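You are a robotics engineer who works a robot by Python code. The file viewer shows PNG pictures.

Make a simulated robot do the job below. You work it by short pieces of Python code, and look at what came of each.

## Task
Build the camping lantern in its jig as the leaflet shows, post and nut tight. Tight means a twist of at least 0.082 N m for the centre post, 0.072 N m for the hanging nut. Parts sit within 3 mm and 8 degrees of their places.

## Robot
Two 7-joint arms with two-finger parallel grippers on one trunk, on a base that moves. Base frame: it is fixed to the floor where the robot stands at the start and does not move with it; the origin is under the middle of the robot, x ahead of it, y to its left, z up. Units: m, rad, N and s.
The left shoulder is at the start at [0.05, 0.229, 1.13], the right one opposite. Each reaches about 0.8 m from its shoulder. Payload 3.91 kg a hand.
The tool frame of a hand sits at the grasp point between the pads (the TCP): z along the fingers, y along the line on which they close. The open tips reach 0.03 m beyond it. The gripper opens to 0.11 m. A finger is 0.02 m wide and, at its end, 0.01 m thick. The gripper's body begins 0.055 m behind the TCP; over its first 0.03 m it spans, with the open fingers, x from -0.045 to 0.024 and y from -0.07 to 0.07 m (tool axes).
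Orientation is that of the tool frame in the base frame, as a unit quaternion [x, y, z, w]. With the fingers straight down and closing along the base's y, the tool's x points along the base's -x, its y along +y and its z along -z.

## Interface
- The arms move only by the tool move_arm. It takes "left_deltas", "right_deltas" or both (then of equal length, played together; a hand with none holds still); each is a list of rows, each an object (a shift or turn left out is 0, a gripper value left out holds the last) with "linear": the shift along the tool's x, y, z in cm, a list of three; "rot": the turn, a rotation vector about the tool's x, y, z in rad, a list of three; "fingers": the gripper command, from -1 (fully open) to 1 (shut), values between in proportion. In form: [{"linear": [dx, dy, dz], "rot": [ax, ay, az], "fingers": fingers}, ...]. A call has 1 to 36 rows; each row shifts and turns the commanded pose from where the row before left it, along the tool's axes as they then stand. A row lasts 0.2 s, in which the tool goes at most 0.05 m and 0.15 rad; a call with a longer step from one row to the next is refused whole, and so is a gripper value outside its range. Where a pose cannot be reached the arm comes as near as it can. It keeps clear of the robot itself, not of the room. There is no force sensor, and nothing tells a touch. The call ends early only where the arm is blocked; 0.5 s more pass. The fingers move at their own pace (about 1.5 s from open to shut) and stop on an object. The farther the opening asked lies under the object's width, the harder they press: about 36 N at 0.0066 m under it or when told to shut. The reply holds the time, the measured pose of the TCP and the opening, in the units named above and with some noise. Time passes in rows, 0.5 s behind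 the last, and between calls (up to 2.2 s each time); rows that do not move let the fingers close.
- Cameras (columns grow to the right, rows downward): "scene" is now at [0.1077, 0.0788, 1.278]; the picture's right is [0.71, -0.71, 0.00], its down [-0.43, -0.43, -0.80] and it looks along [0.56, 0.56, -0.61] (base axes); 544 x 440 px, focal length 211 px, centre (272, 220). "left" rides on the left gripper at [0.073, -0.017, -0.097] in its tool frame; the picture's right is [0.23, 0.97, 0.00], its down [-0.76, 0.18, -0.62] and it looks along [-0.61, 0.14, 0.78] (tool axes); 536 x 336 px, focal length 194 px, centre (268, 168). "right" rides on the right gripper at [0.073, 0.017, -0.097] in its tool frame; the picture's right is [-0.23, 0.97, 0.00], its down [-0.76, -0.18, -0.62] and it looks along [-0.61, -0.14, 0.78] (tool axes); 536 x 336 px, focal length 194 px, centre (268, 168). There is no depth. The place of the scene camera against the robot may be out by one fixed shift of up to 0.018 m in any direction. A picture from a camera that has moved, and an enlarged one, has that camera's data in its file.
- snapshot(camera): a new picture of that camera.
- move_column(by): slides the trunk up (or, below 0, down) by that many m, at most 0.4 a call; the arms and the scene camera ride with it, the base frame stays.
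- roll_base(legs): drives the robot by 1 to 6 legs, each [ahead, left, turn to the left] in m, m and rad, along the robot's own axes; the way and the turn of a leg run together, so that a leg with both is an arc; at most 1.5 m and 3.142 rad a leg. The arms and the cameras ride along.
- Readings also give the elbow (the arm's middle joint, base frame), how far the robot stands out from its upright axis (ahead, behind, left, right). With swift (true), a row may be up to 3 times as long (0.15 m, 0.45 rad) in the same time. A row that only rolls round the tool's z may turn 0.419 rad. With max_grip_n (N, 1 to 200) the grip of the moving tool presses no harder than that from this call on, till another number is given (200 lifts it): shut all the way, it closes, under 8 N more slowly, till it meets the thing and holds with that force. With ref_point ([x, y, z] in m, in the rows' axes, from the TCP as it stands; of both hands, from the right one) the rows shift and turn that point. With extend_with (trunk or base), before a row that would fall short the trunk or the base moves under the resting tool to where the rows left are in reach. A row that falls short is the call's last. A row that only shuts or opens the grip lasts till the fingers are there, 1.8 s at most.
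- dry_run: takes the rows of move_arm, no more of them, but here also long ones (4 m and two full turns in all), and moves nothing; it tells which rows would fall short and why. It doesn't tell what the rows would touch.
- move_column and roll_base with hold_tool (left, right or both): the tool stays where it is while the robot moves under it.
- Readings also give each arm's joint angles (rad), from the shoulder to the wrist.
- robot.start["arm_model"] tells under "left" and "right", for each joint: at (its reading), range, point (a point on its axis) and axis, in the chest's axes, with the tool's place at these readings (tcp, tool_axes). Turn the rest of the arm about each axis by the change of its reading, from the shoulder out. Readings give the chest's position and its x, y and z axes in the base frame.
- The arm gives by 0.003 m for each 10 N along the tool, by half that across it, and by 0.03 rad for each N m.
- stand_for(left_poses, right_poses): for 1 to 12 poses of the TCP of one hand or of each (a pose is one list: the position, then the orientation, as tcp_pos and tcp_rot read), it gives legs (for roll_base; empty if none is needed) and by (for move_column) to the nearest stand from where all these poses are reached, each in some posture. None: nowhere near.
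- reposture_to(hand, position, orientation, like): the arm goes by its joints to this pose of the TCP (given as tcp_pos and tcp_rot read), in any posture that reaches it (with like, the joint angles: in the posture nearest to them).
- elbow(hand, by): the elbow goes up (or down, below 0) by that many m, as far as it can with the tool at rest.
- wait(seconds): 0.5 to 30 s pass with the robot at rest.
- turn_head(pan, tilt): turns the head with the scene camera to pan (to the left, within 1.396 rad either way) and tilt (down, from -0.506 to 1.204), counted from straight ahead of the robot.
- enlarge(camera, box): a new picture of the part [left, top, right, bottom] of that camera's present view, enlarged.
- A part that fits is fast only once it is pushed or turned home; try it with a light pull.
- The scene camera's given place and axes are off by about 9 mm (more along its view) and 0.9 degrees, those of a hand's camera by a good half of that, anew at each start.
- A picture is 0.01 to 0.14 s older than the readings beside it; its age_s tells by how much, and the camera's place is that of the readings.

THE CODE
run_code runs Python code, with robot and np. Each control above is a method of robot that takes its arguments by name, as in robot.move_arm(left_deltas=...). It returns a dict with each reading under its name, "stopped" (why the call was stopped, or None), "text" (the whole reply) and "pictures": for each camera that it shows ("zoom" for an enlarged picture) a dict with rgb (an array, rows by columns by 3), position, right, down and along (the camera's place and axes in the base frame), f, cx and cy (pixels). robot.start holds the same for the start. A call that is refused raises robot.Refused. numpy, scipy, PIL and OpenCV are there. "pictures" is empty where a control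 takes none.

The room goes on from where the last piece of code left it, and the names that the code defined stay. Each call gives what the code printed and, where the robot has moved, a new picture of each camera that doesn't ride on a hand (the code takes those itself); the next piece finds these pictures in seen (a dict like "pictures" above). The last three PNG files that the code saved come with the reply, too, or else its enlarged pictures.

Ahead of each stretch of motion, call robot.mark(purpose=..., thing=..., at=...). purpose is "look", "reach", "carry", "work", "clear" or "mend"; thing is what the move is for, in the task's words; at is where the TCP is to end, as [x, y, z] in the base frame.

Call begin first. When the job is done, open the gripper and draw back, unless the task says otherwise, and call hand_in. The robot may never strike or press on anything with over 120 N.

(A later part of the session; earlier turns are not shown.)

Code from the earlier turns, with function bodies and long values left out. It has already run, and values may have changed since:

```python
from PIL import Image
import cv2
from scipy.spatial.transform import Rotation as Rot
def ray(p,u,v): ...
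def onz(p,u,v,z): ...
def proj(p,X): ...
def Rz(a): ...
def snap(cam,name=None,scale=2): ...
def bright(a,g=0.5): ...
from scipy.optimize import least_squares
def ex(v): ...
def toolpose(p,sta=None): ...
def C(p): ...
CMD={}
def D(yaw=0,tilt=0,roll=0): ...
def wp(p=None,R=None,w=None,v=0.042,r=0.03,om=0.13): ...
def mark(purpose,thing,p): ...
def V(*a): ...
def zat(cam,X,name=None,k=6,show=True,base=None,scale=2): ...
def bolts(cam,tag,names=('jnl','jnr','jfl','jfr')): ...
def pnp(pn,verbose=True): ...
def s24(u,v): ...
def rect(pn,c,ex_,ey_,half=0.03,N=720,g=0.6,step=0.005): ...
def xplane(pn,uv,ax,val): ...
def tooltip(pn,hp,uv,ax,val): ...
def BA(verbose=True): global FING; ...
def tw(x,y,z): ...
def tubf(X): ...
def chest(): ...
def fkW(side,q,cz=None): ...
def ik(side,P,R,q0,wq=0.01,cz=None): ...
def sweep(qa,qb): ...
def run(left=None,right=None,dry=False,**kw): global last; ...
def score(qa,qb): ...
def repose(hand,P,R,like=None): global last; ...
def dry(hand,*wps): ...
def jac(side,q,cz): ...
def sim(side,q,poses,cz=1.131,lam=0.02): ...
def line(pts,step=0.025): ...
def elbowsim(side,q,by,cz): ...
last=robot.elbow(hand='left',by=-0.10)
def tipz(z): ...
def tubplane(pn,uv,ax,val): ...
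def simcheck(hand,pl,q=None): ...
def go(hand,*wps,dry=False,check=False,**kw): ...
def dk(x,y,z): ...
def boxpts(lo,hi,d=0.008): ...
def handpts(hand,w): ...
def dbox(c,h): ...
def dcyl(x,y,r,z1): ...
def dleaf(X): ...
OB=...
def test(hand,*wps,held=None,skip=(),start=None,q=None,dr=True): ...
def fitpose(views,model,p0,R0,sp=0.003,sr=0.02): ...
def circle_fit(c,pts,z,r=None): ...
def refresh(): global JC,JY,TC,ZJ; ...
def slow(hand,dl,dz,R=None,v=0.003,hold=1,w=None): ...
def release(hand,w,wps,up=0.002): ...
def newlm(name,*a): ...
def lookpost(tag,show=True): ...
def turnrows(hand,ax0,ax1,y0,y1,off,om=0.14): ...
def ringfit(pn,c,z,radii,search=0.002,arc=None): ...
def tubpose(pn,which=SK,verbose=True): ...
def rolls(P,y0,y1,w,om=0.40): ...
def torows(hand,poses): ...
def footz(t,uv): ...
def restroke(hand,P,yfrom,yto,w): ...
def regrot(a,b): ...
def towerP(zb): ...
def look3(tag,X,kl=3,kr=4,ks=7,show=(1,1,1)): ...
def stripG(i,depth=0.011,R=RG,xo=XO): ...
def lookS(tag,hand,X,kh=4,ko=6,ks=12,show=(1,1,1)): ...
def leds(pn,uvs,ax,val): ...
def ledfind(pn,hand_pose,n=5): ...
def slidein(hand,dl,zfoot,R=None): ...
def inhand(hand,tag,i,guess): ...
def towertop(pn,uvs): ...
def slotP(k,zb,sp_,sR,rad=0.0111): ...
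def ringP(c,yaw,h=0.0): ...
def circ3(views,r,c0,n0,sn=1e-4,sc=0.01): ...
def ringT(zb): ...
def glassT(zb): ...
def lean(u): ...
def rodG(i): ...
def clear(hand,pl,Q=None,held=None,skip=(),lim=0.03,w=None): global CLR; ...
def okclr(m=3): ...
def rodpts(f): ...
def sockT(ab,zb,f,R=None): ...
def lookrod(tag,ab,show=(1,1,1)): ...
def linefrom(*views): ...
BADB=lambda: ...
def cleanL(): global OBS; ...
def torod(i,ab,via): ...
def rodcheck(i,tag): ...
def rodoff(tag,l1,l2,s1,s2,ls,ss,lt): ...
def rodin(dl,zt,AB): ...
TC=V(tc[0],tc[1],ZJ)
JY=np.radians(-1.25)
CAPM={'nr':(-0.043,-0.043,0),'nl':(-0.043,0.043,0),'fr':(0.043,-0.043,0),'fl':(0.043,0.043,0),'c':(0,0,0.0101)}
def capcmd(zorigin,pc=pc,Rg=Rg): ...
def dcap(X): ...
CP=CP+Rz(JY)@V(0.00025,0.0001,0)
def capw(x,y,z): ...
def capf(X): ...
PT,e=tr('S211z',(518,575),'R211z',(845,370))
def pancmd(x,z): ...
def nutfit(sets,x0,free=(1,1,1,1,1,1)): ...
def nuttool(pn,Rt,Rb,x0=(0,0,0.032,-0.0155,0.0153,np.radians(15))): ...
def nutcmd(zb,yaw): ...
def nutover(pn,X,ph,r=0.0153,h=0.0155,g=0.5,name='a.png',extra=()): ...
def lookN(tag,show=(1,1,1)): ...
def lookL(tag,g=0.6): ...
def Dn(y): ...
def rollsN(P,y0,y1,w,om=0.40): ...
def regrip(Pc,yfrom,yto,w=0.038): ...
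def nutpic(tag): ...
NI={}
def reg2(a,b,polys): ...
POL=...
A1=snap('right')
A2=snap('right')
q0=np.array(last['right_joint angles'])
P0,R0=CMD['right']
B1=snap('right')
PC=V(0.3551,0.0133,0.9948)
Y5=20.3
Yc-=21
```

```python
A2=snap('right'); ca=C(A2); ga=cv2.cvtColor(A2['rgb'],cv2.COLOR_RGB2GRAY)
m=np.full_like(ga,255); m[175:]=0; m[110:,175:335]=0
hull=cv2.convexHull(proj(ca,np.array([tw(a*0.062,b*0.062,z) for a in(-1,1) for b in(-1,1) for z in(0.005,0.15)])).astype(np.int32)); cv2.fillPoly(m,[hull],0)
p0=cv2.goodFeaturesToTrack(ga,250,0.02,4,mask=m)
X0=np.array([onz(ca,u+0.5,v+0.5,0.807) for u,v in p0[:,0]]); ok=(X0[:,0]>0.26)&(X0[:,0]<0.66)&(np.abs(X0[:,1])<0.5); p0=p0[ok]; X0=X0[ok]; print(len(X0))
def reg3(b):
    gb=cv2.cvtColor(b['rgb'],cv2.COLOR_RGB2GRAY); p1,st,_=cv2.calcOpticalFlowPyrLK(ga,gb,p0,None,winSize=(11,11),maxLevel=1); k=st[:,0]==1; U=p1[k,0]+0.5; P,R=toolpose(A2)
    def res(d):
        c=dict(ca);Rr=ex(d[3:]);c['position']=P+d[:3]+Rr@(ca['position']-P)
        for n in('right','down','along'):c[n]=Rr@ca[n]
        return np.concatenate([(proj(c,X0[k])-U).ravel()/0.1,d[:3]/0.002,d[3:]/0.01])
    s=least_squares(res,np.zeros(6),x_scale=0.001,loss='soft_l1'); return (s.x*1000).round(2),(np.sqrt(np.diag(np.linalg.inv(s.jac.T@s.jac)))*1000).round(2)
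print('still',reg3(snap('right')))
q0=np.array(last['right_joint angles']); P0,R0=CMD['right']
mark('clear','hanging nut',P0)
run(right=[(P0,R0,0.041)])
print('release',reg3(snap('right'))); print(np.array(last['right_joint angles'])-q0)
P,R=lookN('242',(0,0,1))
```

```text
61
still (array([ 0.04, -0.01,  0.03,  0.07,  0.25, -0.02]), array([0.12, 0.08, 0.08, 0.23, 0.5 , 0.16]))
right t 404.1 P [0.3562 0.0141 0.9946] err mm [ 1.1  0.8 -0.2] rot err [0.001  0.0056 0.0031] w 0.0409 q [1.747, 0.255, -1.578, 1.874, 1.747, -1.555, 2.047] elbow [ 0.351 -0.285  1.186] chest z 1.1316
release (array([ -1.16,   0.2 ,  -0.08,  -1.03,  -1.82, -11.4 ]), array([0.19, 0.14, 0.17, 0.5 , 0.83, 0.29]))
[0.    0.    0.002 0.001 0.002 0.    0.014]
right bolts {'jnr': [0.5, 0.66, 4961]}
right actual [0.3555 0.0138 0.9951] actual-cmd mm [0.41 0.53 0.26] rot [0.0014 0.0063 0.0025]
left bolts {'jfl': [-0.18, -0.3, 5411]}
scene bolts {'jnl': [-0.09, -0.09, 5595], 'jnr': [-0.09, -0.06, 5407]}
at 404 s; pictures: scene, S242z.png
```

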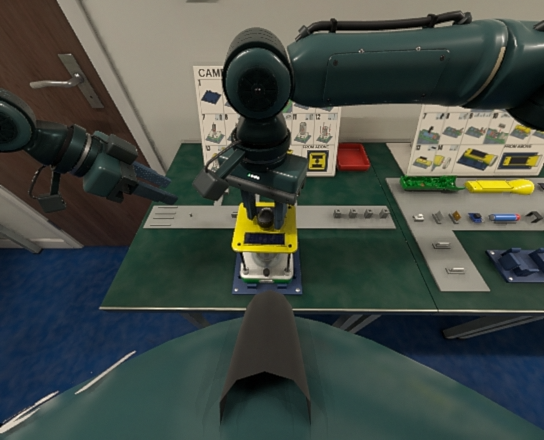

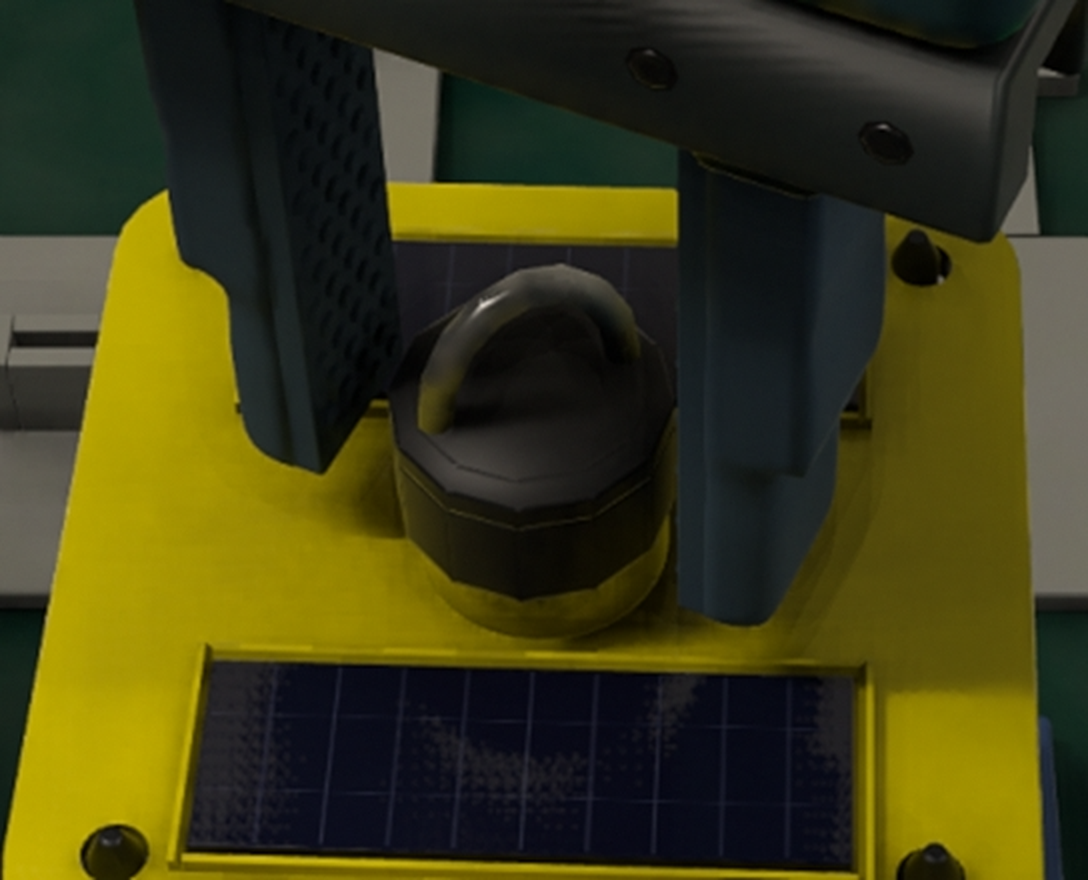

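```python
OB['nutJ']=lambda X:np.where(X[:,2]>0.96,np.minimum(dcyl(PT[0],PT[1],0.0155,0.9805)(X),dcyl(PT[0],PT[1],0.013,0.9995)(X)),1)
P0,R0=CMD['right']
WR=[wp(P0+V(0,0,0.055),v=0.03,r=0.015),wp(V(0.385,-0.10,1.045),D(18,14),w=0.06,r=0.05),wp(V(0.42,-0.20,1.0),D(55,32),w=0.07)]
test('right',*WR)
```

```text
sim right end [ 1.53  1.23 -1.42  2.18  1.63 -1.11 -0.01] max q2 1.23 margins [1.13 0.65 1.01 0.28 1.03 0.36 0.95] err 0.0 elbow [ 0.17 -0.51  1.13]
clearance mm: {'post/fing': 17.2, 'glassJ/fing': 20.9, 'rodJ11/fing': 28.0, 'rodJ-1-1/fing': 28.4, 'capJ/fing': 8.8, 'nutJ/fing': 4.6}
15 rows: every row is in reach
at 404 s; pictures: scene
```

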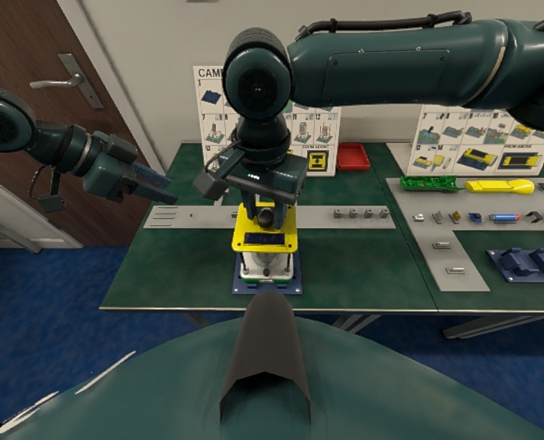

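```python
mark('clear','hanging nut',V(0.42,-0.20,1.0))
go('right',*WR)
zat('scene',tw(0,0,0.10),'S243z',k=4); bolts('scene','S243'); pnp('S243z')
zat('right',tw(0,0,0.09),'R243z',k=1.7); bolts('right','R243'); pnp('R243z')
zat('left',tw(0,0,0.09),'L243z',k=1.7); bolts('left','L243'); pnp('L243z')
```

```text
right t 407.9 P [ 0.4195 -0.2003  0.9982] err mm [-0.5 -0.3 -1.8] rot err [ 0.0036 -0.0029  0.0052] w 0.07 q [1.499, 1.232, -1.396, 2.18, 1.623, -1.107, -0.019] elbow [ 0.17  -0.514  1.129] chest z 1.1343
scene bolts {'jnl': [-0.1, -0.2, 5555], 'jnr': [-0.15, -0.14, 5443]}
pnp ('scene', 407.9) 2 pts [ 0.0001  0.0001  0.0001  0.0001 -0.0001  0.0001] max res 0.1
right bolts {'jfr': [0.34, -0.74, 5180]}
pnp ('right', 407.9) 1 pts [-0.0003  0.0003  0.0002  0.0002  0.0001  0.0001] max res 0.3
left bolts {'jfl': [-0.14, -0.33, 5416]}
pnp ('left', 407.9) 1 pts [ 0.0001  0.0001 -0.0001  0.0001 -0.0001  0.    ] max res 0.1
at 408 s; pictures: scene, S243z.png, R243z.png, L243z.png
```

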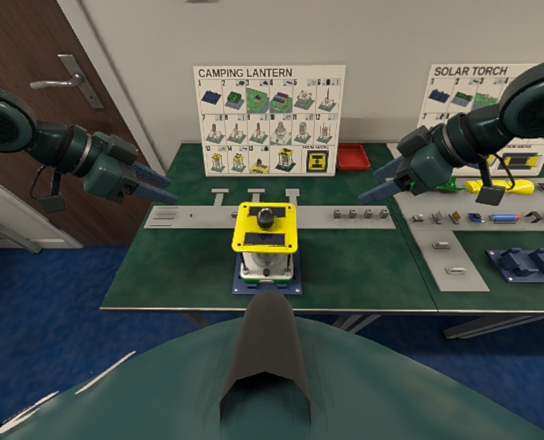

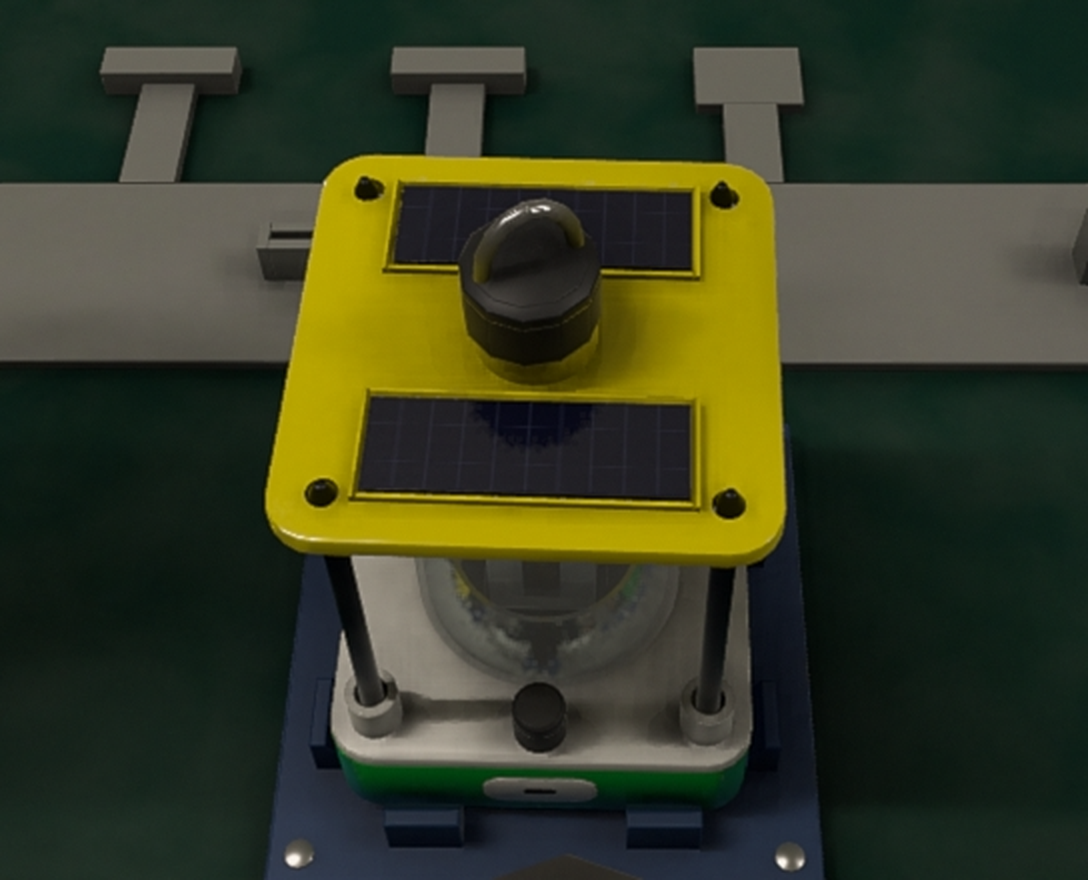

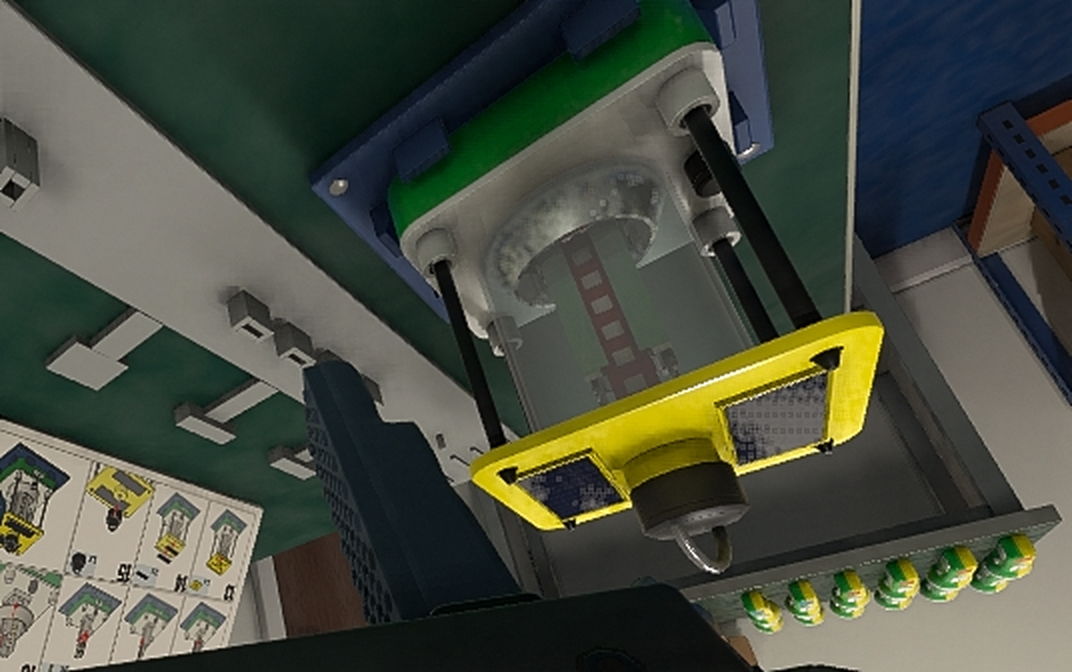

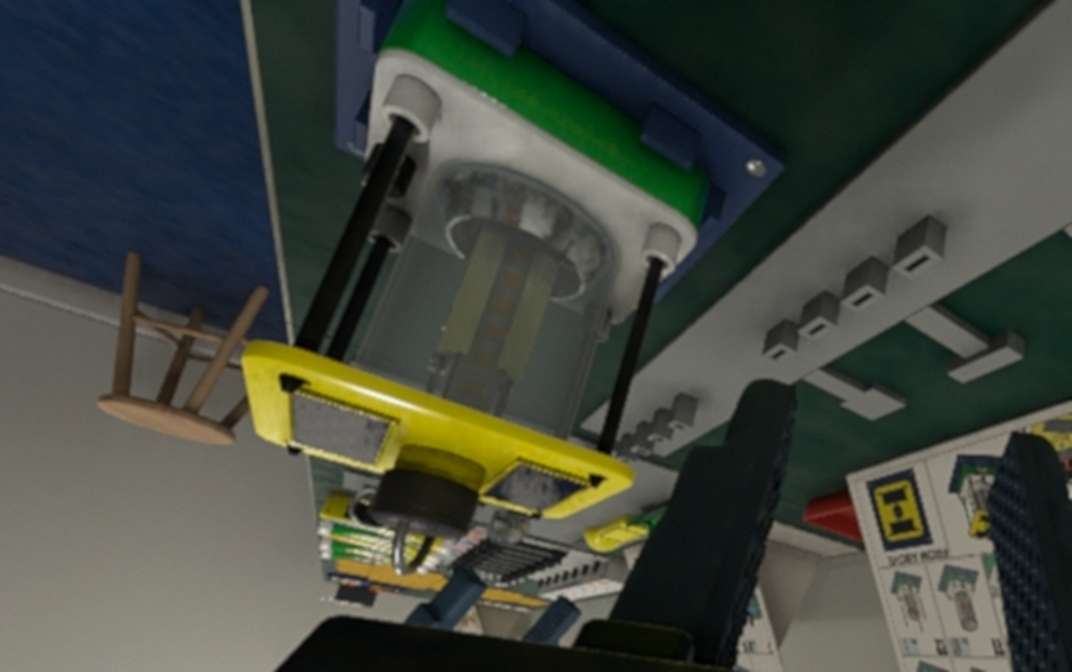

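```python
c_,ya=tubpose('S243z',[(-1,1),(-1,-1)]); print('tub vs jig place mm',((c_-np.array(TC[:2]))*1000).round(2),'yaw deg',np.degrees(ya-JY).round(2))
pa,Ra=fitpose([(C('S243z'),{'nl':(321,492),'nr':(729,504),'fl':(369,188),'fr':(724,197)})],CAPM,CP,Rz(JY),sp=0.0015,sr=0.02)
print('cap',tubf(pa),np.degrees(Rot.from_matrix(Rz(JY).T@Ra).as_rotvec()).round(2))
c0=V(c_[0],c_[1],0)
th=np.linspace(0,2*np.pi,48,endpoint=False)
for cam,nm,k in(('scene','a.png',7),('right','b.png',2.6),('left','c.png',2.6)):
    z=zat(cam,tw(0,0,0.055 if cam=='scene' else 0.085),cam[0].upper()+'244',k=k,show=False); c=C(cam[0].upper()+'244'); H,Wd=z['rgb'].shape[:2]
    im=np.array(Image.fromarray(bright(z['rgb'],0.65)).resize((Wd*2,H*2),Image.BICUBIC))
    for r,zz,col in((0.036,0.0355,(255,0,0)),(0.036,0.139,(255,0,255))):
        for u in proj(c,np.stack([c0[0]+r*np.cos(th),c0[1]+r*np.sin(th),np.full(48,ZJ+zz)],1))*2: cv2.circle(im,(int(u[0]),int(u[1])),1,col,-1)
    Image.fromarray(im).save(nm)
```

```text
S243z deck centre [0.3563 0.0142] yaw 0.18 res [[-0.0, 0.41], [0.0, -0.41]]
tub vs jig place mm [1.13 1.06] yaw deg 1.43
fit max res 0.2 shift [ 0.07  0.23 -0.24] rot [ 0.0034 -0.0002 -0.0153]
cap [  0.85   0.14 143.52] [ 0.19 -0.01 -0.88]
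at 408 s; pictures: a.png, b.png, c.png
```

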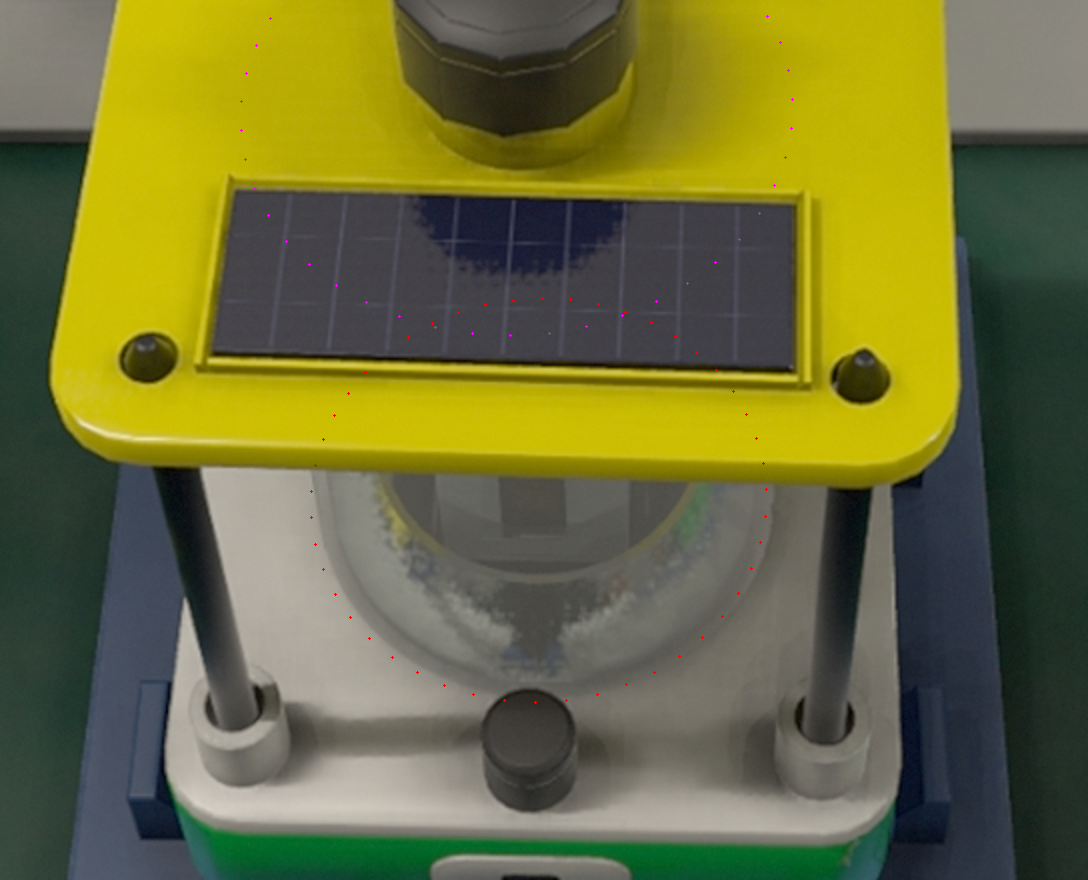

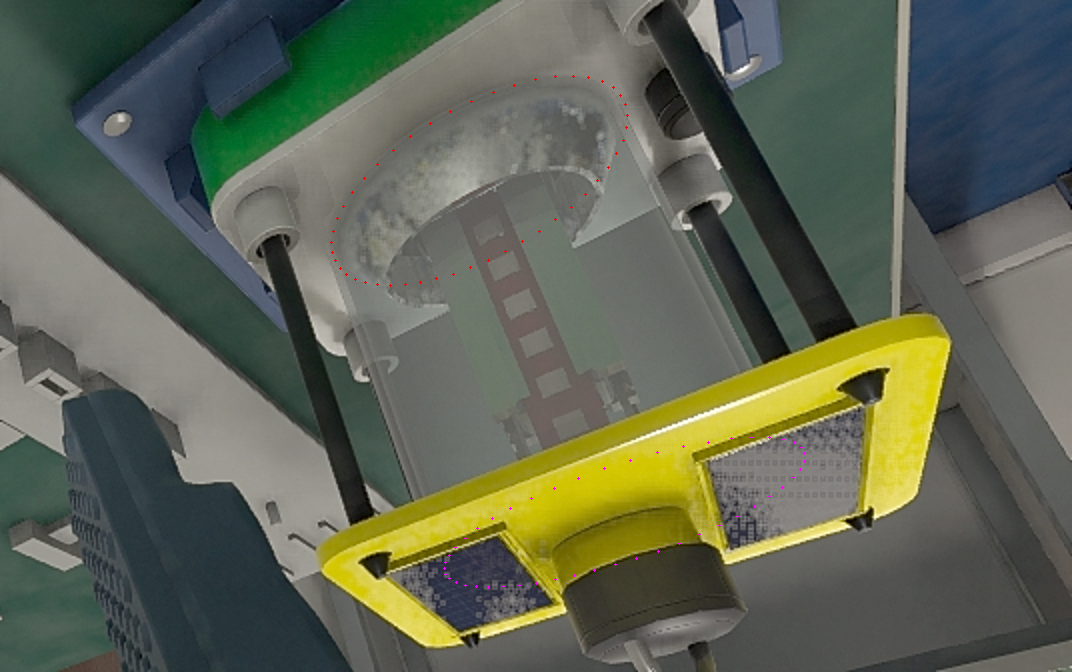

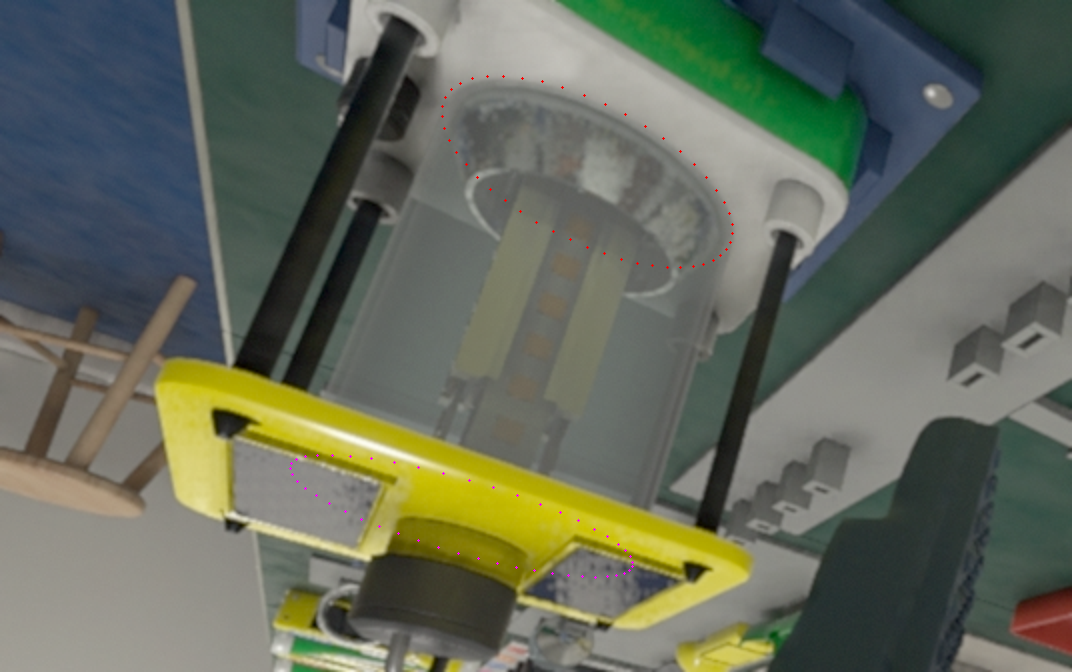

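Request:
hand_in()

```text
Handed in.
```

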